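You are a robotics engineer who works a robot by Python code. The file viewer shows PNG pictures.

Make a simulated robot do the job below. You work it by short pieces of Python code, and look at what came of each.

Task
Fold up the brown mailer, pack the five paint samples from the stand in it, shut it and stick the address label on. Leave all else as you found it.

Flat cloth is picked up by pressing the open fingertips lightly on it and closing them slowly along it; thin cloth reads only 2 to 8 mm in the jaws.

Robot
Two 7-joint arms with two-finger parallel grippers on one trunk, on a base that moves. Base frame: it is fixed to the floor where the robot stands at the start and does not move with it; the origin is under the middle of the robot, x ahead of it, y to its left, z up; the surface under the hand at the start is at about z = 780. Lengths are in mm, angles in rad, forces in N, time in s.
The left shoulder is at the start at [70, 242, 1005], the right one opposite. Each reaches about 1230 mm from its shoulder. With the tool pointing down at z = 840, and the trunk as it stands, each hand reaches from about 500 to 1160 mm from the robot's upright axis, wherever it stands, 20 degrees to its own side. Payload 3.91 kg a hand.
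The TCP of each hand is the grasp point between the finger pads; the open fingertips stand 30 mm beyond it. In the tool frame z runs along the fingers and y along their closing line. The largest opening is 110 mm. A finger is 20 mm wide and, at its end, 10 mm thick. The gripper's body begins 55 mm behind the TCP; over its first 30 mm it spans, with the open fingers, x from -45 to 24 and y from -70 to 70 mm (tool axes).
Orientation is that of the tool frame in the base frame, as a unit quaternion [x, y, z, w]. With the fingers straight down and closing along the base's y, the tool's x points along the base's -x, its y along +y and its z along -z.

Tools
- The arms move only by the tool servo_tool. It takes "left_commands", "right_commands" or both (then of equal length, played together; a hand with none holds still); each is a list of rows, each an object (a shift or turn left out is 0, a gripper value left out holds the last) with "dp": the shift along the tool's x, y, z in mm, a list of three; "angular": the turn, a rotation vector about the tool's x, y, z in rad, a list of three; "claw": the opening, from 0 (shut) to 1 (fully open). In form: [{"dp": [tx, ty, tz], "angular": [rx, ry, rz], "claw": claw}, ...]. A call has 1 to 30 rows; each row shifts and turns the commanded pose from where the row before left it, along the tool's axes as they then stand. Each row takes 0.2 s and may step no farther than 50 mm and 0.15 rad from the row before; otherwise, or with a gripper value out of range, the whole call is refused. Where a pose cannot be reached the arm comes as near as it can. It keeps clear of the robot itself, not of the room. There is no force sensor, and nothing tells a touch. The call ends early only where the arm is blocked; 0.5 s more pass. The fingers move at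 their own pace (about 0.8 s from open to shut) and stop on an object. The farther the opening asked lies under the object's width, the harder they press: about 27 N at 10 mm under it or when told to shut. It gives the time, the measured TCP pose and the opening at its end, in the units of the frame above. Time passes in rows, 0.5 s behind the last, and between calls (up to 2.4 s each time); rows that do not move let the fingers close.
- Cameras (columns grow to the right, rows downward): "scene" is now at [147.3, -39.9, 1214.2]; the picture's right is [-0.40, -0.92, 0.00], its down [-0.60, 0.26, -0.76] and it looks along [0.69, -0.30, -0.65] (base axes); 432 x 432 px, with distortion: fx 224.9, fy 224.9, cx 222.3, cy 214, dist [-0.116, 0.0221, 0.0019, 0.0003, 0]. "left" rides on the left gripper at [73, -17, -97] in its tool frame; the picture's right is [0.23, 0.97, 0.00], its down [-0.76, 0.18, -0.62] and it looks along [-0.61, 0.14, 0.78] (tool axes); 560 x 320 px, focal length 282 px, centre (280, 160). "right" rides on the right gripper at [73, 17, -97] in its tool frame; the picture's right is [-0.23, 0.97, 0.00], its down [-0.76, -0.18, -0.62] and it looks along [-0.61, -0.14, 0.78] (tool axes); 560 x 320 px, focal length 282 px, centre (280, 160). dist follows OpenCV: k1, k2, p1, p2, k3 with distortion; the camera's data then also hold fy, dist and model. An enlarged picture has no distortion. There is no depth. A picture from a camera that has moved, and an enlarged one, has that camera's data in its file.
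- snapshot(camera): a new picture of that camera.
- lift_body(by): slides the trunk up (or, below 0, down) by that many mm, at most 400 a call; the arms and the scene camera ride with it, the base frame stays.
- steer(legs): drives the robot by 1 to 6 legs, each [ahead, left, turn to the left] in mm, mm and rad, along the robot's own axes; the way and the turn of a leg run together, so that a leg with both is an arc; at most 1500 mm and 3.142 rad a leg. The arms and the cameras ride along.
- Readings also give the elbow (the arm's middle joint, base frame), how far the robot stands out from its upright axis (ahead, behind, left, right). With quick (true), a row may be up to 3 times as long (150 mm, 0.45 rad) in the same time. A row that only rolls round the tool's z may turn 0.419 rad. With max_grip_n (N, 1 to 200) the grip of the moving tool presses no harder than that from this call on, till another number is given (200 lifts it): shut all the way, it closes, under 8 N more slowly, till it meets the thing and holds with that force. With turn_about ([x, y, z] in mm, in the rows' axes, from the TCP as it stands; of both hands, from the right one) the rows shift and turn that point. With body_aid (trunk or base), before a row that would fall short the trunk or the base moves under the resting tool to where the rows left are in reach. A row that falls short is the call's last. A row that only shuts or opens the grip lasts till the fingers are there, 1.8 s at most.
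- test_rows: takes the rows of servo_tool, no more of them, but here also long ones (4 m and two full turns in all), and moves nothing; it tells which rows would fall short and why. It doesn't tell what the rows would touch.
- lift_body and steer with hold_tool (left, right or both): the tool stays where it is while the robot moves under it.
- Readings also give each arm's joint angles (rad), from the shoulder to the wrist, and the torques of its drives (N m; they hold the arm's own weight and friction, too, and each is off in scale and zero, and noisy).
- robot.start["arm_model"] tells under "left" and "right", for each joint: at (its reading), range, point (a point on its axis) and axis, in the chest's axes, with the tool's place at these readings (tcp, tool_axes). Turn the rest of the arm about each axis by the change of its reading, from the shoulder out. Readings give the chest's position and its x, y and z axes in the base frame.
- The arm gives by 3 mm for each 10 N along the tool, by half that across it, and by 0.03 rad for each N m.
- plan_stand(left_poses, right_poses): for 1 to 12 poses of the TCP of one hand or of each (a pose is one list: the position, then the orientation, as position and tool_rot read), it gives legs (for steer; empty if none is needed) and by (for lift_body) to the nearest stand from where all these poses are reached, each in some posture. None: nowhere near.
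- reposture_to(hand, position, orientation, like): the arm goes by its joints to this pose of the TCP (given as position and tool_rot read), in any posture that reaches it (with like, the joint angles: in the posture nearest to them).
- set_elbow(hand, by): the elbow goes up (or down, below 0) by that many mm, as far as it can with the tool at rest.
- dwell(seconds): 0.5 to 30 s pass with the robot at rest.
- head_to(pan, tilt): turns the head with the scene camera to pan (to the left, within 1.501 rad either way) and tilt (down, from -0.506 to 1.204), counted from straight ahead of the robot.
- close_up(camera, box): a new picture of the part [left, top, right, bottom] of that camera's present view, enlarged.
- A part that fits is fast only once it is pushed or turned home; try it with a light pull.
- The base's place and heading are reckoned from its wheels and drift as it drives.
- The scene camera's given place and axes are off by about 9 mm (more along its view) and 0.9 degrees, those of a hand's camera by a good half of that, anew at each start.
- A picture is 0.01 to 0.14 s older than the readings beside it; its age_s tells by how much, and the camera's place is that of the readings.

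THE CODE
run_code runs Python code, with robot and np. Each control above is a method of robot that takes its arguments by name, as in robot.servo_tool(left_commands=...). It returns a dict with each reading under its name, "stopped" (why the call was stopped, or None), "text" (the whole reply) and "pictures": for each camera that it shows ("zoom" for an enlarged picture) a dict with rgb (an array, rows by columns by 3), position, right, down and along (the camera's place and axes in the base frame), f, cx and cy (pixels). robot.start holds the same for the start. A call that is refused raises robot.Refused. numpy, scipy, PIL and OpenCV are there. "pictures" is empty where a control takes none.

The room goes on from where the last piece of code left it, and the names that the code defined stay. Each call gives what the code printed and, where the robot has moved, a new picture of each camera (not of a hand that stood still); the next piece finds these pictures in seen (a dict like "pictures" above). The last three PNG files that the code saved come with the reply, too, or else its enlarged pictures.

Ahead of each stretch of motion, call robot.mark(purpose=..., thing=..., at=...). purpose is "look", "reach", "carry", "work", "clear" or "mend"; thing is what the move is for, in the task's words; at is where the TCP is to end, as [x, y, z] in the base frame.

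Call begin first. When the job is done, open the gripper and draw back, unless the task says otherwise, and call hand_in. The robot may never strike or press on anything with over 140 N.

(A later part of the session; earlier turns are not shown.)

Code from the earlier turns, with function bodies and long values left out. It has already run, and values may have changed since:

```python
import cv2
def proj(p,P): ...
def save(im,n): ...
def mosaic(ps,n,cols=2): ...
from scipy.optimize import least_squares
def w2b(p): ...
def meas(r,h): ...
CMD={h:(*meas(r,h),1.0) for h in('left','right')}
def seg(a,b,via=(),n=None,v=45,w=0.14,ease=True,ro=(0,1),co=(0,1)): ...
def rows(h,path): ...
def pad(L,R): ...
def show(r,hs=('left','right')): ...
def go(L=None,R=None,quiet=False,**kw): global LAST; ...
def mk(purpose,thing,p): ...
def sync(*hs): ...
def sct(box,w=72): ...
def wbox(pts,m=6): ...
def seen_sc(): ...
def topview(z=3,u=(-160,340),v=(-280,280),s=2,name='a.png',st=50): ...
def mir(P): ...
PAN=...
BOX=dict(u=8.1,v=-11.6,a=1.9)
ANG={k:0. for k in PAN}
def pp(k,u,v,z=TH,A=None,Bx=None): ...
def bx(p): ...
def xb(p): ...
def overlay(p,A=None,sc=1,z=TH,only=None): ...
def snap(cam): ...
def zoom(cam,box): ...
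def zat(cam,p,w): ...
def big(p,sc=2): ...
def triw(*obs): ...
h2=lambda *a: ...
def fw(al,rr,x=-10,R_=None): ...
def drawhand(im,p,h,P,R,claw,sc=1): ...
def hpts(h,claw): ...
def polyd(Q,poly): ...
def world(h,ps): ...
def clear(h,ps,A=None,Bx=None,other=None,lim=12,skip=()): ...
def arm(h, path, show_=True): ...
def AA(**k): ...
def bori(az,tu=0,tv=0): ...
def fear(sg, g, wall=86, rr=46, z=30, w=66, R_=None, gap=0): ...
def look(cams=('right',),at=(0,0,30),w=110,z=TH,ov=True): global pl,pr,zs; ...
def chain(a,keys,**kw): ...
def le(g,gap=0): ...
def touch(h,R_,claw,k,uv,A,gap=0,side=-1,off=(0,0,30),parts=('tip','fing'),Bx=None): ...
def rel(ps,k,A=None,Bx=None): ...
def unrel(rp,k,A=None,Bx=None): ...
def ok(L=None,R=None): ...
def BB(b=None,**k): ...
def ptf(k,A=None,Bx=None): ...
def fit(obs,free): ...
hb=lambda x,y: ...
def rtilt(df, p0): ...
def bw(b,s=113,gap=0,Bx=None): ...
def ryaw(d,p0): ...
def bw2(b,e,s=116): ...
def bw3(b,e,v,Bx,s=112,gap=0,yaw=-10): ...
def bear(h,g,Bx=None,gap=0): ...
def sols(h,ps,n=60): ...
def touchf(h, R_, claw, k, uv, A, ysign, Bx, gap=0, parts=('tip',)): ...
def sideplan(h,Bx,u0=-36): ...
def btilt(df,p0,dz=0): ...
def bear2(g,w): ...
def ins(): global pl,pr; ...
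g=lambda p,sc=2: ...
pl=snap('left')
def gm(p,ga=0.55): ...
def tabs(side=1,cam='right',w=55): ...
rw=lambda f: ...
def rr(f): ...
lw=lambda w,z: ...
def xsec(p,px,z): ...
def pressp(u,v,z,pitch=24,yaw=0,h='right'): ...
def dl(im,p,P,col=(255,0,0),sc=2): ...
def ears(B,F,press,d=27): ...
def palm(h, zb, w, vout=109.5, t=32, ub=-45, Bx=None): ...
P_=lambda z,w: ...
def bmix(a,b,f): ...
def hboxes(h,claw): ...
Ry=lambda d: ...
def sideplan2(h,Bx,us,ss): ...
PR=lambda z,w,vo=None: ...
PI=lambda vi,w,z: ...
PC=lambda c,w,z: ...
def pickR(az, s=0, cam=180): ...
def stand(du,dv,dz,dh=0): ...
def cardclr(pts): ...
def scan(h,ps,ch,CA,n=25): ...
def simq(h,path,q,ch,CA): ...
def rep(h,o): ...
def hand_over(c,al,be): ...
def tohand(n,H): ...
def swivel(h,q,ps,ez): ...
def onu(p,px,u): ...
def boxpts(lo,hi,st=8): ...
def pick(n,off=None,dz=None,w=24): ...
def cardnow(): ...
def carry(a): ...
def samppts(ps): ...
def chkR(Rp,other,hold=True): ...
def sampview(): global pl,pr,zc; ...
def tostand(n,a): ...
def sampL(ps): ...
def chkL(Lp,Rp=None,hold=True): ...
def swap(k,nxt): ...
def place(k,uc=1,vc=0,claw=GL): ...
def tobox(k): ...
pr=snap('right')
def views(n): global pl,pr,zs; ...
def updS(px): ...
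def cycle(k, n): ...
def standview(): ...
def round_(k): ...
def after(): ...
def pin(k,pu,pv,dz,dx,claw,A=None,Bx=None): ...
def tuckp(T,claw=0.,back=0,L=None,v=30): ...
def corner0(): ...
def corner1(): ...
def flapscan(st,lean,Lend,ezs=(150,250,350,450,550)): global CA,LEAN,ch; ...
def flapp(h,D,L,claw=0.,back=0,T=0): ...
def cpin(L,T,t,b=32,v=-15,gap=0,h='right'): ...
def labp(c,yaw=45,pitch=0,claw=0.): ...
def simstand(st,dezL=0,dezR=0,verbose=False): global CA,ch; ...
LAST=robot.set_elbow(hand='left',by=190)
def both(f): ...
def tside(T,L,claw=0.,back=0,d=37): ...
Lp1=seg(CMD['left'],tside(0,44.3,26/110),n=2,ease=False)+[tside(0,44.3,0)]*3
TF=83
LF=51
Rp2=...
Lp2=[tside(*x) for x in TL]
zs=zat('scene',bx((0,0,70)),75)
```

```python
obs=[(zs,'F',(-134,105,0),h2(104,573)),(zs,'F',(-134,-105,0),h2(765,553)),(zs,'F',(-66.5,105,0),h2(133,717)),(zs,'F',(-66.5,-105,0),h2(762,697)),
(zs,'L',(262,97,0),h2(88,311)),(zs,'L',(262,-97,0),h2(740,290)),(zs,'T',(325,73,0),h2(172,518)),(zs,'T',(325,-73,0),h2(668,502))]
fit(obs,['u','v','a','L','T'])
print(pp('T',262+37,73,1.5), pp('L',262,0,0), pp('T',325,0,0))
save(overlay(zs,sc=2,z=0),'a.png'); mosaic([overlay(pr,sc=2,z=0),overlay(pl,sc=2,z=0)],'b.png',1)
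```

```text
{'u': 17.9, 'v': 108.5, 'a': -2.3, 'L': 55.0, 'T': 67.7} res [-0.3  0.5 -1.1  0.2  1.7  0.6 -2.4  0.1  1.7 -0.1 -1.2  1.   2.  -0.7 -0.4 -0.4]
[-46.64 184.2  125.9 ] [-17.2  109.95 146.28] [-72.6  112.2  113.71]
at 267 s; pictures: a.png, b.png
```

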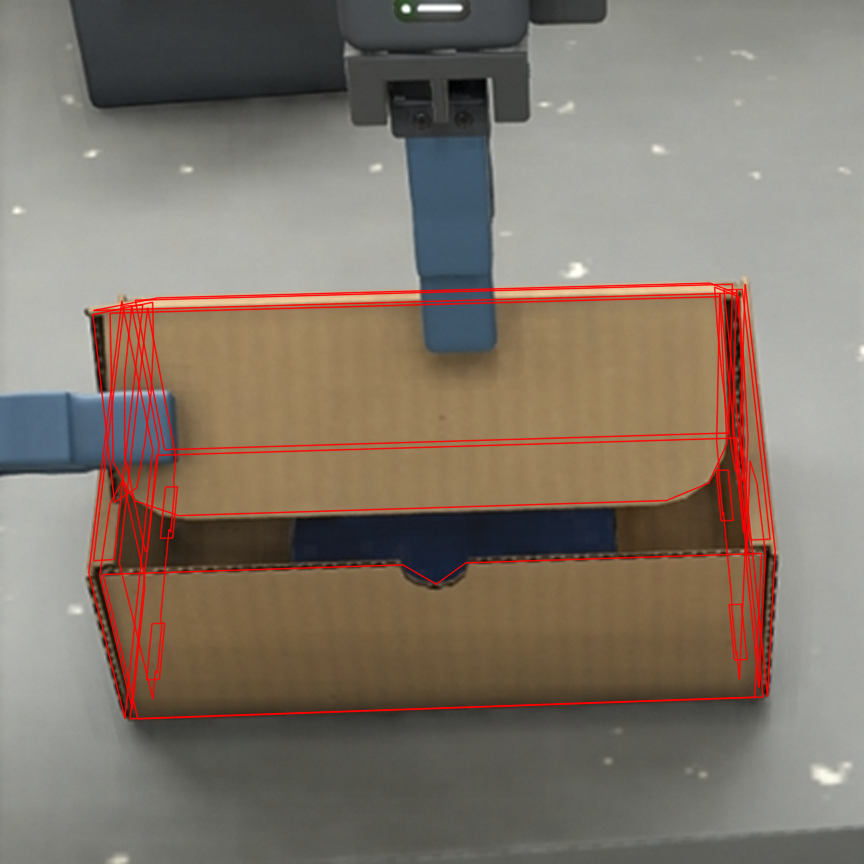

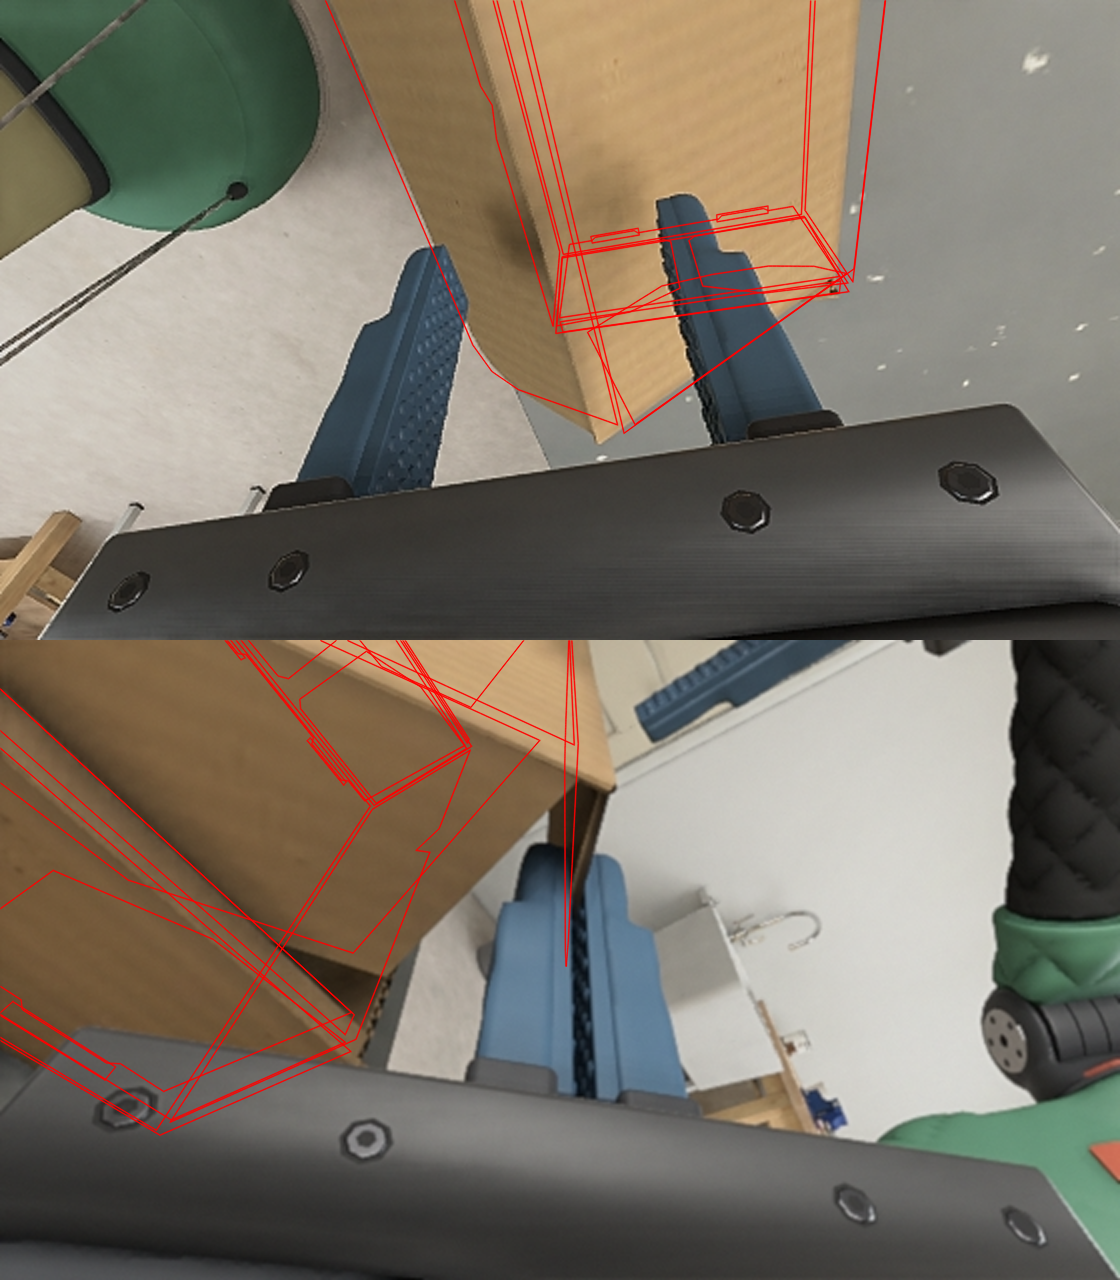

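```python
obs2=obs+[(pr,'L',(262,-97,0),h2(600,442)),(pr,'B',(133,-105,0),h2(834,290)),(pl,'L',(262,97,0),hb(615,788))]
fit(obs2,['u','v','a','B','L','T','pitch'])
print(pp('T',262+37,73,1.5), pp('L',262,0,0), pp('T',325,0,0))
BOX['pitch']=0
fit(obs2,['u','v','a','B','L','T'])
print(pp('T',262+37,73,1.5), pp('L',262,0,0), pp('T',325,0,0))
save(overlay(zs,sc=2,z=0),'a.png'); mosaic([overlay(pr,sc=2,z=0),overlay(pl,sc=2,z=0)],'b.png',1)
```

```text
{'u': 19.1, 'v': 108.6, 'a': -2.2, 'B': 96.0, 'L': 45.0, 'T': 64.2, 'pitch': 1.5} res [-0.2  1.2 -0.9  0.4  1.9 -0.  -2.4 -0.9  0.2  1.6 -0.5  2.3  0.1  0.   0.4 -0.1  0.9  1.4 -0.2 -0.5  0.7 -2.6]
[-56.49 184.46 133.04] [-25.41 110.24 150.89] [-83.12 112.41 122.68]
{'u': 17.9, 'v': 108.5, 'a': -2.1, 'B': 97.4, 'L': 43.8, 'T': 65.5} res [-0.1  0.7 -0.9 -0.1  1.9  0.8 -2.2 -0.1  0.6  1.7 -0.5  2.3  0.5 -0.   0.5 -0.2  2.1  0.5 -2.3 -2.4 -0.7 -3.1]
[-55.44 184.28 132.1 ] [-24.27 110.06 149.85] [-82.06 112.22 121.8 ]
at 267 s; pictures: a.png, b.png
```

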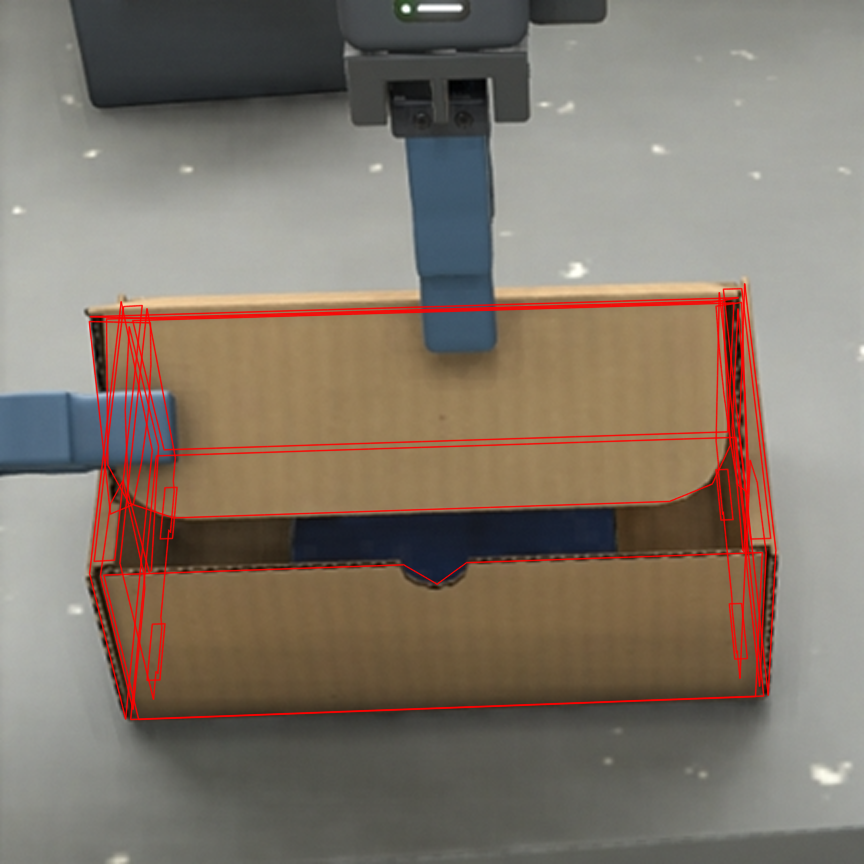

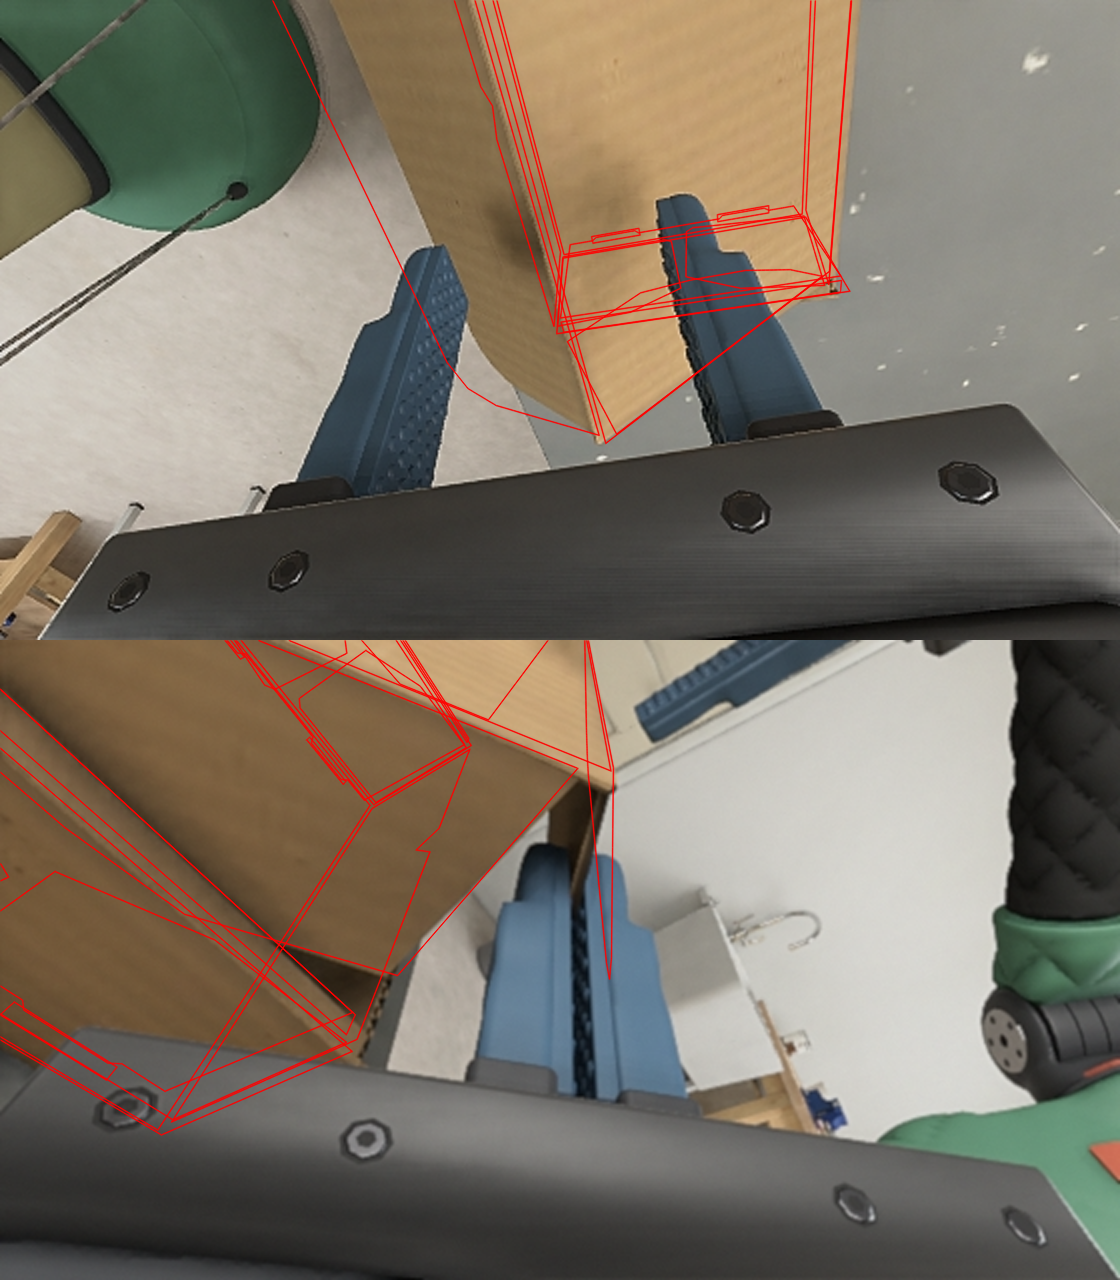

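```python
z1=zoom('left',[130,40,370,240]); z2=zoom('right',[260,60,460,240])
print(z1['rgb'].shape,z2['rgb'].shape)
save(cv2.resize(gm(z1,0.7),None,fx=2,fy=2,interpolation=cv2.INTER_CUBIC),'a.png'); save(big(z2),'b.png')
z3=zat('scene',bx((-30,-100,50)),40); z4=zat('scene',bx((-30,100,50)),40)
save(np.hstack([big(z4),big(z3)]),'c.png')
```

```text
(320, 560, 3) (320, 560, 3)
at 267 s; pictures: a.png, b.png, c.png
```

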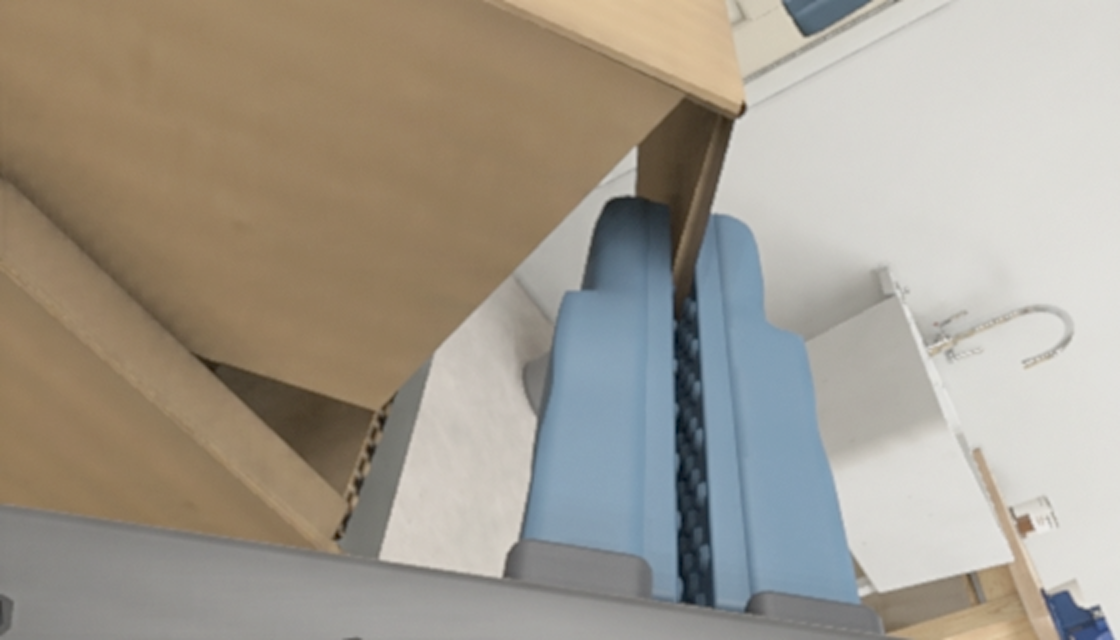

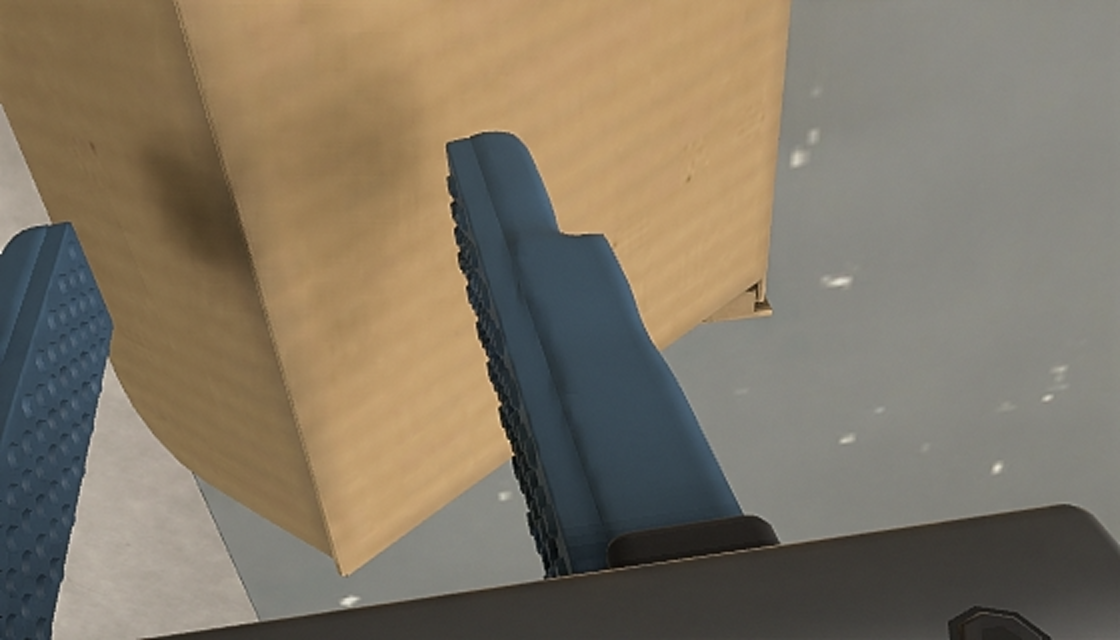

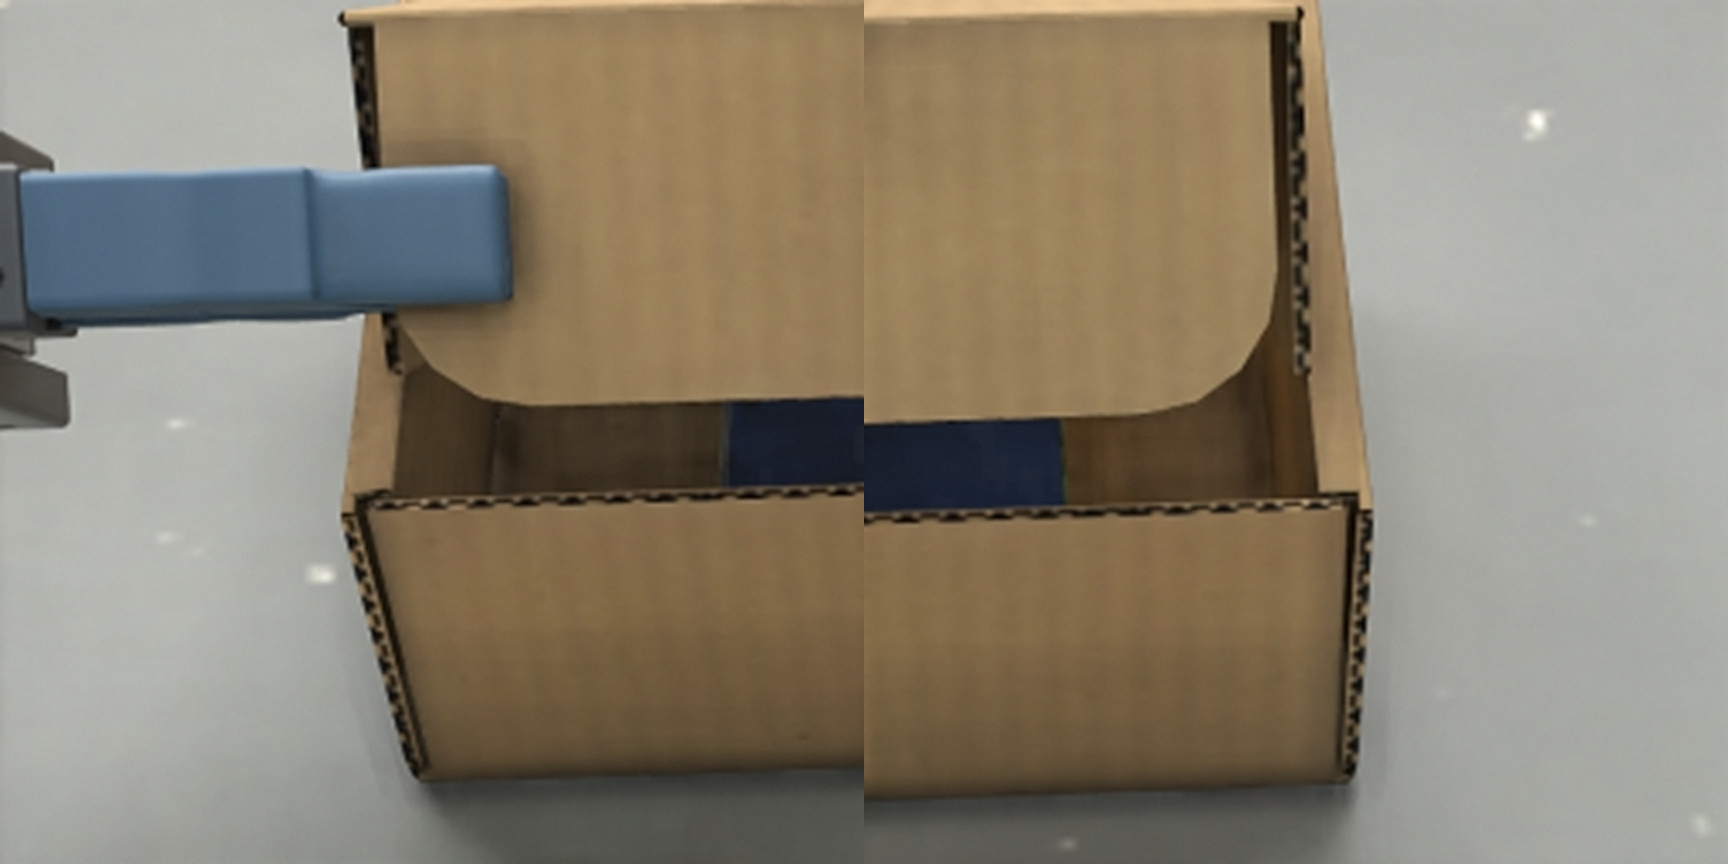

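```python
for k in ['Ol','Sl','Il','Sr']: print(k,PAN[k])
def fit2(obs,free,pinch=None,wt=None):
    BK=('u','v','a','z','roll','pitch')
    def unpack(x):
        A=dict(ANG);Bx=dict(BOX)
        for k,val in zip(free,x):
            if k in BK: Bx[k]=float(val)
            else: A[k]=float(val)
        return A,Bx
    x0=np.array([BOX.get(k,0) if k in BK else ANG[k] for k in free],float)
    def f(x):
        A,Bx=unpack(x); o=[]
        for p,k,c,px in obs:
            X=w2b(pp(k,*c,A=A,Bx=Bx)); o.append((proj(p,X)[0]-px)*((X-p['position'])@p['along'])/p['f'])
        if pinch is not None:
            R,t=ptf('T',A,Bx); o.append([2*(((pinch-t)@R)[2]-1.5)])
        return np.r_[np.concatenate(o),(x-x0)*0.003]
    s=least_squares(f,x0); A,Bx=unpack(s.x); ANG.update(A); BOX.update(Bx)
    print({k:round(float(v),1) for k,v in zip(free,s.x)},'res',s.fun[:-len(free)].round(1))
ANG.update(B=89,L=50,T=80)
sl=PAN['Sl'][2]; print(sl)
obs3=obs+[(z2,'L',(262,-97,1.5),h2(345,572)),(z2,'L',(133,-97,0),h2(756,285)),(z1,'L',(262,97,1.5),h2(742,110)),(z1,'Dl',(236,155.5,0),h2(378,410))]
fit2(obs3,['u','v','a','L','T','pitch','z'],pinch=np.array([-48.1,183.7,126.2]))
save(overlay(zs,sc=2,z=0),'a.png'); mosaic([overlay(z2,sc=2,z=0),overlay(z1,sc=2,z=0)],'b.png',1)
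```

```text
Ol ('base', ((0, 108), (1, 0)), [(-67.5, 108), (-67.5, 176), (67.5, 176), (67.5, 108)])
Sl ('Ol', ((0, 176), (1, 0)), [(-63.5, 176), (-63.5, 182.5), (63, 182.5), (63, 176)])
Il ('Sl', ((0, 182.5), (1, 0)), [(-63.5, 182.5), (-61, 248.5), (-48, 248.5), (-46, 251.5), (-24, 251.5), (-22, 248.5), (22, 248.5), (24, 251.5), (46, 251.5), (48, 248.5), (60.5, 248.5), (63, 182.5)])
Sr ('Or', ((0, -176), (-1, 0)), [(-63.5, -176), (-63.5, -182.5), (63, -182.5), (63, -176)])
[(-63.5, 176), (-63.5, 182.5), (63, 182.5), (63, 176)]
{'u': 8.4, 'v': 108.7, 'a': -2.6, 'L': 55.5, 'T': 78.8, 'pitch': -1.8, 'z': 8.2} res [-2.4 -0.7 -0.3 -0.4 -0.4  1.6 -1.5  1.8  0.3 -0.3 -0.5  1.4  2.4  2.3 -0.6  3.1  0.9  1.1  2.7 -0.9 -0.1 -3.5  1.7 -2.3  0.9]
at 267 s; pictures: a.png, b.png
```

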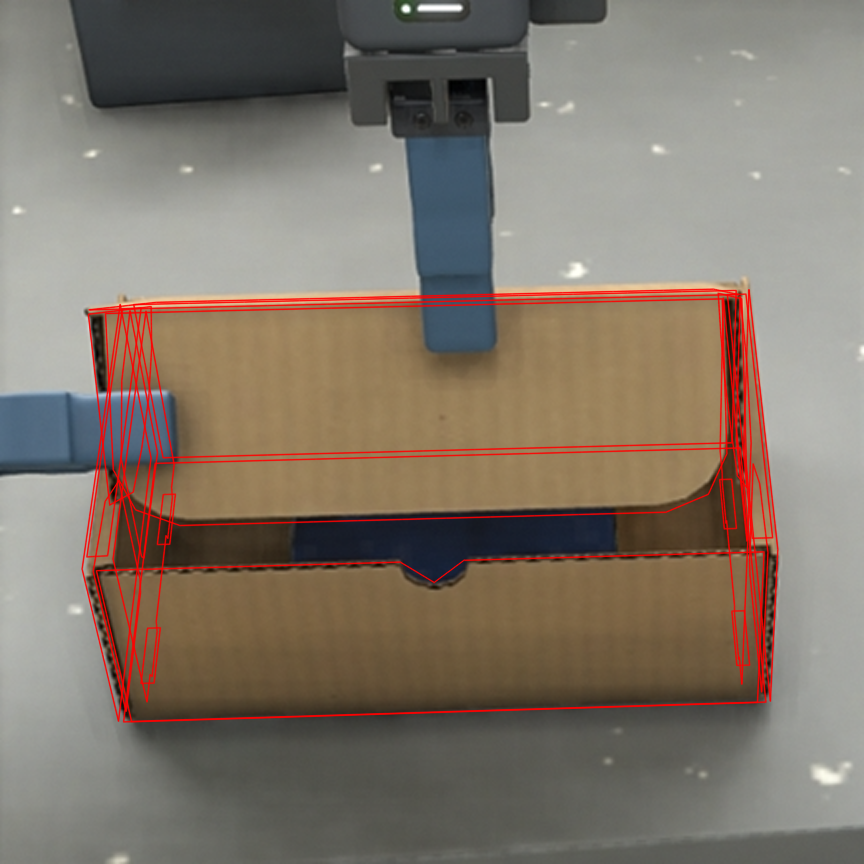

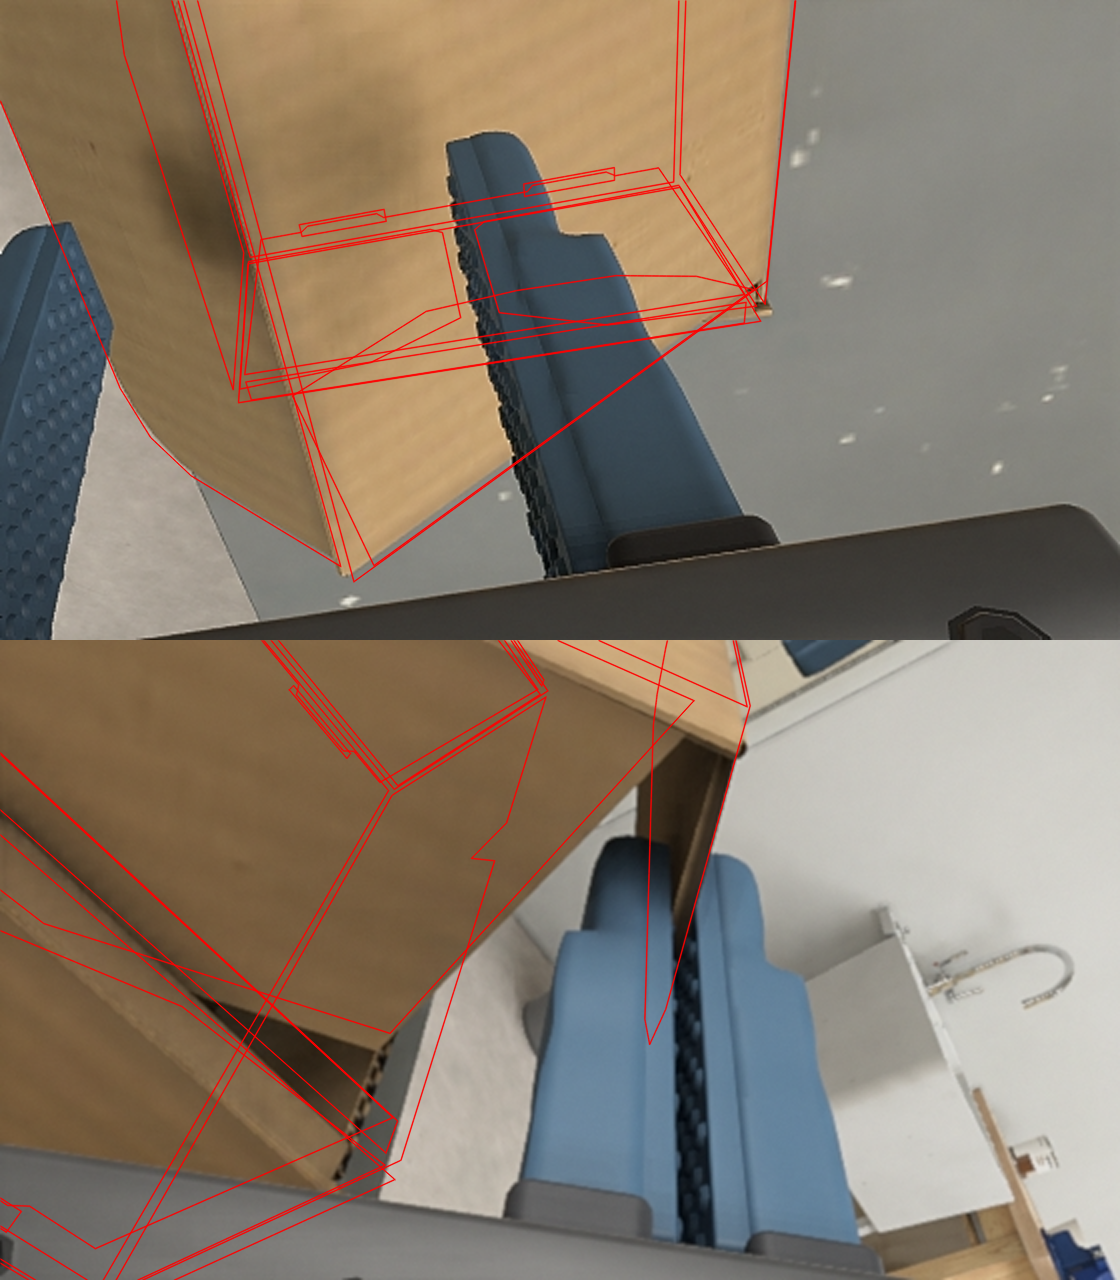

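```python
ML=meas(LAST,'left'); MR=meas(LAST,'right'); print(ML,MR)
def fing(ps,w,sg):
    p,R_=ps[0],ps[1]; y0=sg*w/2; y1=sg*(w/2+10)
    c=[(-10,y0,30),(10,y0,30),(10,y1,30),(-10,y1,30),(-10,y0,30),(-10,y0,5),(10,y0,5),(10,y0,30)]
    return np.array([p+R_@np.array(x) for x in c])
def drawf(p):
    im=big(p)
    for ps,w in((ML,1.7),(MR,52.8)):
        for sg in(1,-1):
            P=np.array([w2b(x) for x in fing(ps,w,sg)])
            if ((P-p['position'])@p['along']).min()>15: cv2.polylines(im,[((proj(p,P)*2-.5)*16).astype(np.int32)],False,(255,255,0),1,cv2.LINE_AA,4)
    return im
save(drawf(zs),'a.png'); mosaic([drawf(z2),drawf(z1)],'b.png',1)
```

```text
(array([-46.97, 213.7 , 126.2 ]), array([[ 0.74, -0.67, -0.04],
       [-0.03,  0.03, -1.  ],
       [ 0.67,  0.74,  0.  ]])) (array([-18.46,  94.96, 184.8 ]), array([[ 0.04,  1.  , -0.05],
       [ 1.  , -0.04,  0.  ],
       [ 0.  , -0.05, -1.  ]]))
at 267 s; pictures: a.png, b.png
```

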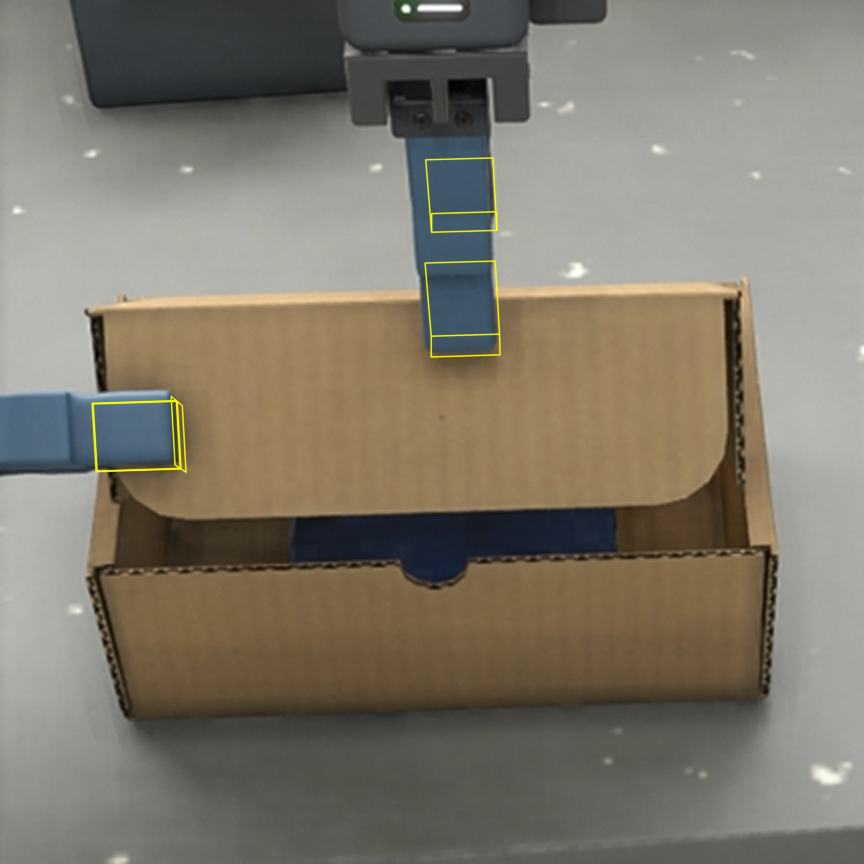

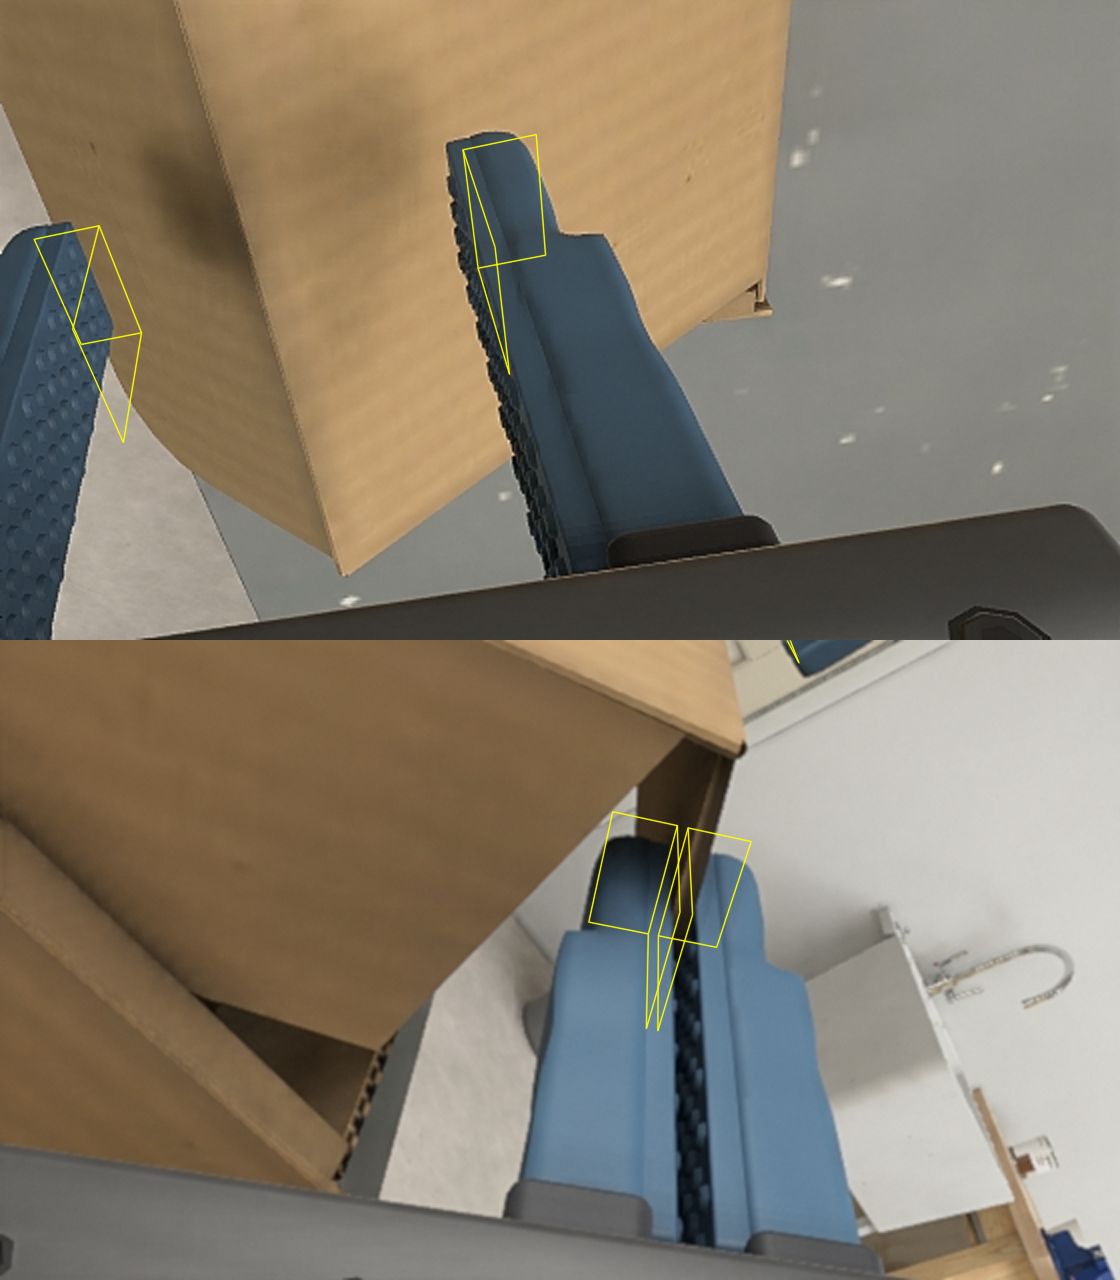

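```python
def shifted(p,dpx,X):
    d=(w2b(X)-p['position'])@p['along']; q=dict(p); q['position']=p['position']-(p['right']*dpx[0]+p['down']*dpx[1])/2*d/p['f']; 
    print('shift mm',(np.array(dpx)/2*d/p['f']).round(1)); return q
zs_=shifted(zs,(-4,-5),np.array([-48,140,140.])); z2_=shifted(z2,(-22,-4),MR[0]+MR[1][:,2]*30); z1_=shifted(z1,(0,18),ML[0]+ML[1][:,2]*30)
BOX.update(z=0,pitch=0)
obs4=[(zs_,)+o[1:] for o in obs]+[(z2_,'L',(262,-97,1.5),h2(345,572)),(z2_,'L',(133,-97,0),h2(756,285)),(z2_,'Or',(67.5,-176,0),h2(774,312)),(z1_,'L',(262,97,1.5),h2(742,110)),(z1_,'Dl',(236,155.5,0),h2(378,410)),(z1_,'Sl',(-63.5,182.5,0),h2(348,497))]
fit2(obs4,['u','v','a','L','T','B','Dl'],pinch=np.array([-48.1,183.7,126.2]))
print(pp('T',262+37,73,1.5), pp('L',262,0,0), pp('T',325,0,0))
save(overlay(zs_,sc=2,z=0),'a.png'); mosaic([overlay(z2_,sc=2,z=0),overlay(z1_,sc=2,z=0)],'b.png',1)
```

```text
shift mm [-1.2 -1.5]
shift mm [-3.2 -0.6]
shift mm [0.  2.9]
{'u': 15.9, 'v': 107.1, 'a': -2.3, 'L': 48.0, 'T': 76.4, 'B': 93.5, 'Dl': 87.8} res [-0.1  0.3 -0.6 -0.1  1.9  0.5 -2.  -0.   1.  -1.  -0.5 -0.1  2.7  0.7 -0.   0.9  0.2 -0.4 -1.1 -3.3 -1.5 -0.9 -2.5 -1.3  0.8  0.3 -1.4 -0.8  0.6]
[-49.37 182.79 125.64] [-22.33 108.66 149.58] [-73.68 110.7  110.82]
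at 267 s; pictures: a.png, b.png
```

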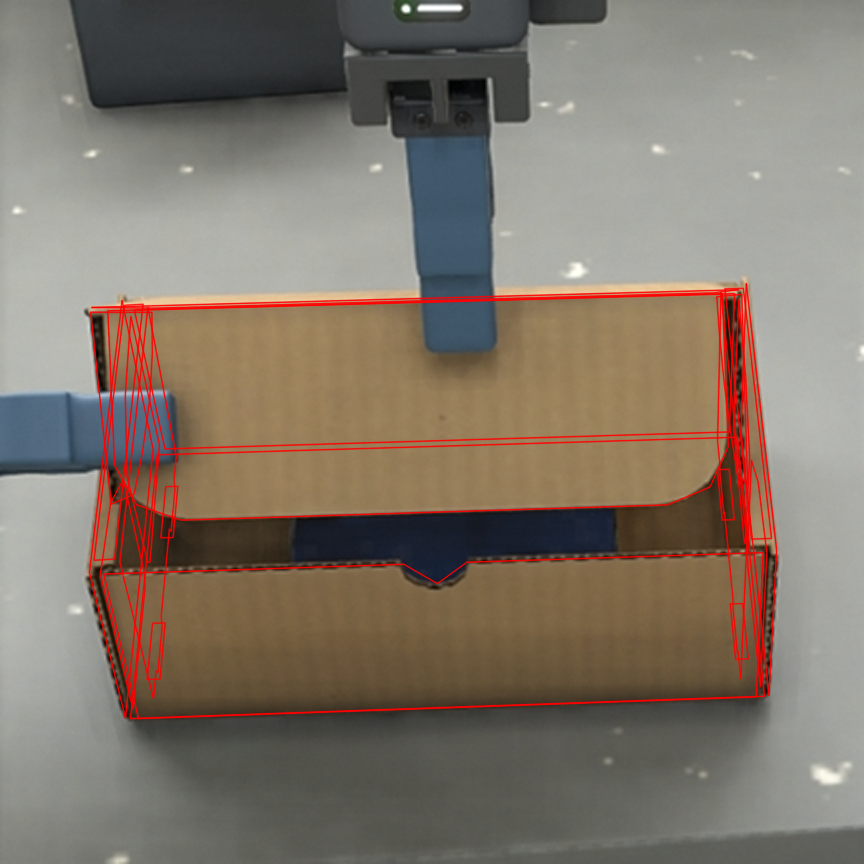

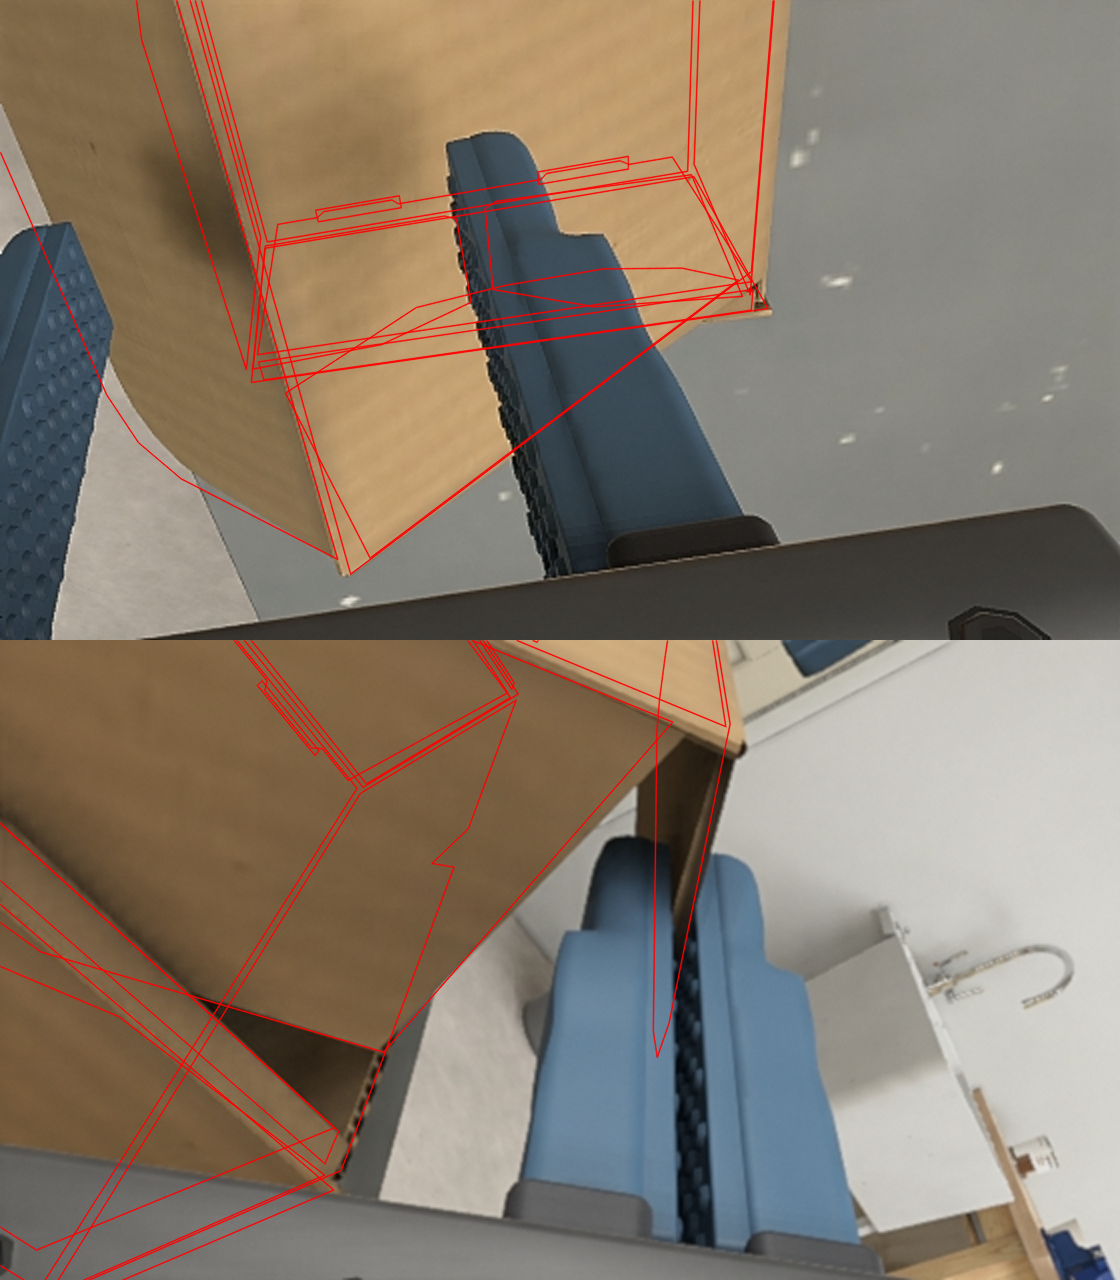

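```python
ANG.update(B=89.5,L=53.2,T=79.5,Dl=88,Dr=88); BOX.update(u=15.3,v=107.3,a=-2.3,z=0,pitch=0)
print(pp('T',262+37,73,1.5), pp('L',262,0,0), pp('T',325,0,0))
for L,T,t in [(53.2,79.5,0),(53,95,5),(53,112,10),(60,112,17),(67,112,25)]:
    c=cpin(L,T,t); A=AA(L=L,T=T); tip=c[0]+30*c[1][:,2]
    Ro,to=ptf('L',A); ys=-float(np.sign(c[1][0,1])); far=c[0]+c[1]@np.array([0,-ys*c[2]*55,30])
    print(L,T,t,tip.round(1),round(c[2]*110,1),'far on lid at',((far-to)@Ro).round(1),'tucktip',xb(pp('T',325,0,0,A)).round(1),clear('right',c,A,other=CMD['left'],skip=('L','T')))
```

```text
[-45.09 182.78 121.64] [-19.85 108.71 147.68] [-68.28 110.66 105.29]
53.2 79.5 0 [-19.5  93.7 128.6] 47.5 far on lid at [230.8 -15.    0.2] tucktip [-83.6  -0.  105.3] {}
53 95 5 [-15.3  93.5 125.3] 45.3 far on lid at [227.6 -15.   -0.2] tucktip [-70.8  -0.   94.5] {}
53 112 10 [-10.9  93.3 122. ] 39.8 far on lid at [225.3 -15.    0.3] tucktip [-53.9  -0.   86.6] {}
60 112 17 [-16.7  93.6 110.4] 39.8 far on lid at [225.3 -15.    0.3] tucktip [-55.3  -0.   71.8] {}
67 112 25 [-21.2  93.8  98.5] 39.8 far on lid at [225.9 -15.   -0.2] tucktip [-54.8  -0.   56.9] {}
at 267 s; pictures: none, as the robot has not moved
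```

```python
c0=cpin(53.2,79.5,0); c0=(c0[0]+np.array([-2.5,0,0.5]),c0[1],c0[2])
Rr=seg(CMD['right'],c0,n=4)
l0=CMD['left']; l1=(l0[0],l0[1],0.16); l2=(l0[0]-l0[1][:,2]*58,l0[1],0.16)
Ll=[l0]*3+[l1]*3+seg(l1,l2,n=4)
print(ok(Ll,pad(Ll,Rr)[1]), clear('right',c0,other=l1,skip=('L','T')), clear('left',l1,skip=('T',)))
if ok(*pad(Ll,Rr)):
    mk('work','mailer lid and tuck flap',c0)
    r=go(L=Ll,R=Rr)
look(('right','left'),at=(0,0,70),w=80,z=0)
```

```text
10 rows: every row is in reach
True {} {'Dl': ('fing', 4.5)}
10 rows: every row is in reach
left tip [-45.1 244.  126.7] err [ 0.9  3.1 -0.4] rot err [-0.1 -0.4 -0.1] w 18.2 q [0.689, 0.855, -0.922, 1.674, -0.52, 0.967, -0.787] elb [-466.  731.  170.]
right tip [-21.7  96.  129.8] err [0.3 2.3 0.7] rot err [ 0.2  0.  -0.1] w 48.2 q [1.855, 0.393, -2.112, 1.728, -1.361, 1.112, -0.316] elb [-226. -320.  572.]
at 269 s; pictures: scene, right, left, a.png, b.png
```

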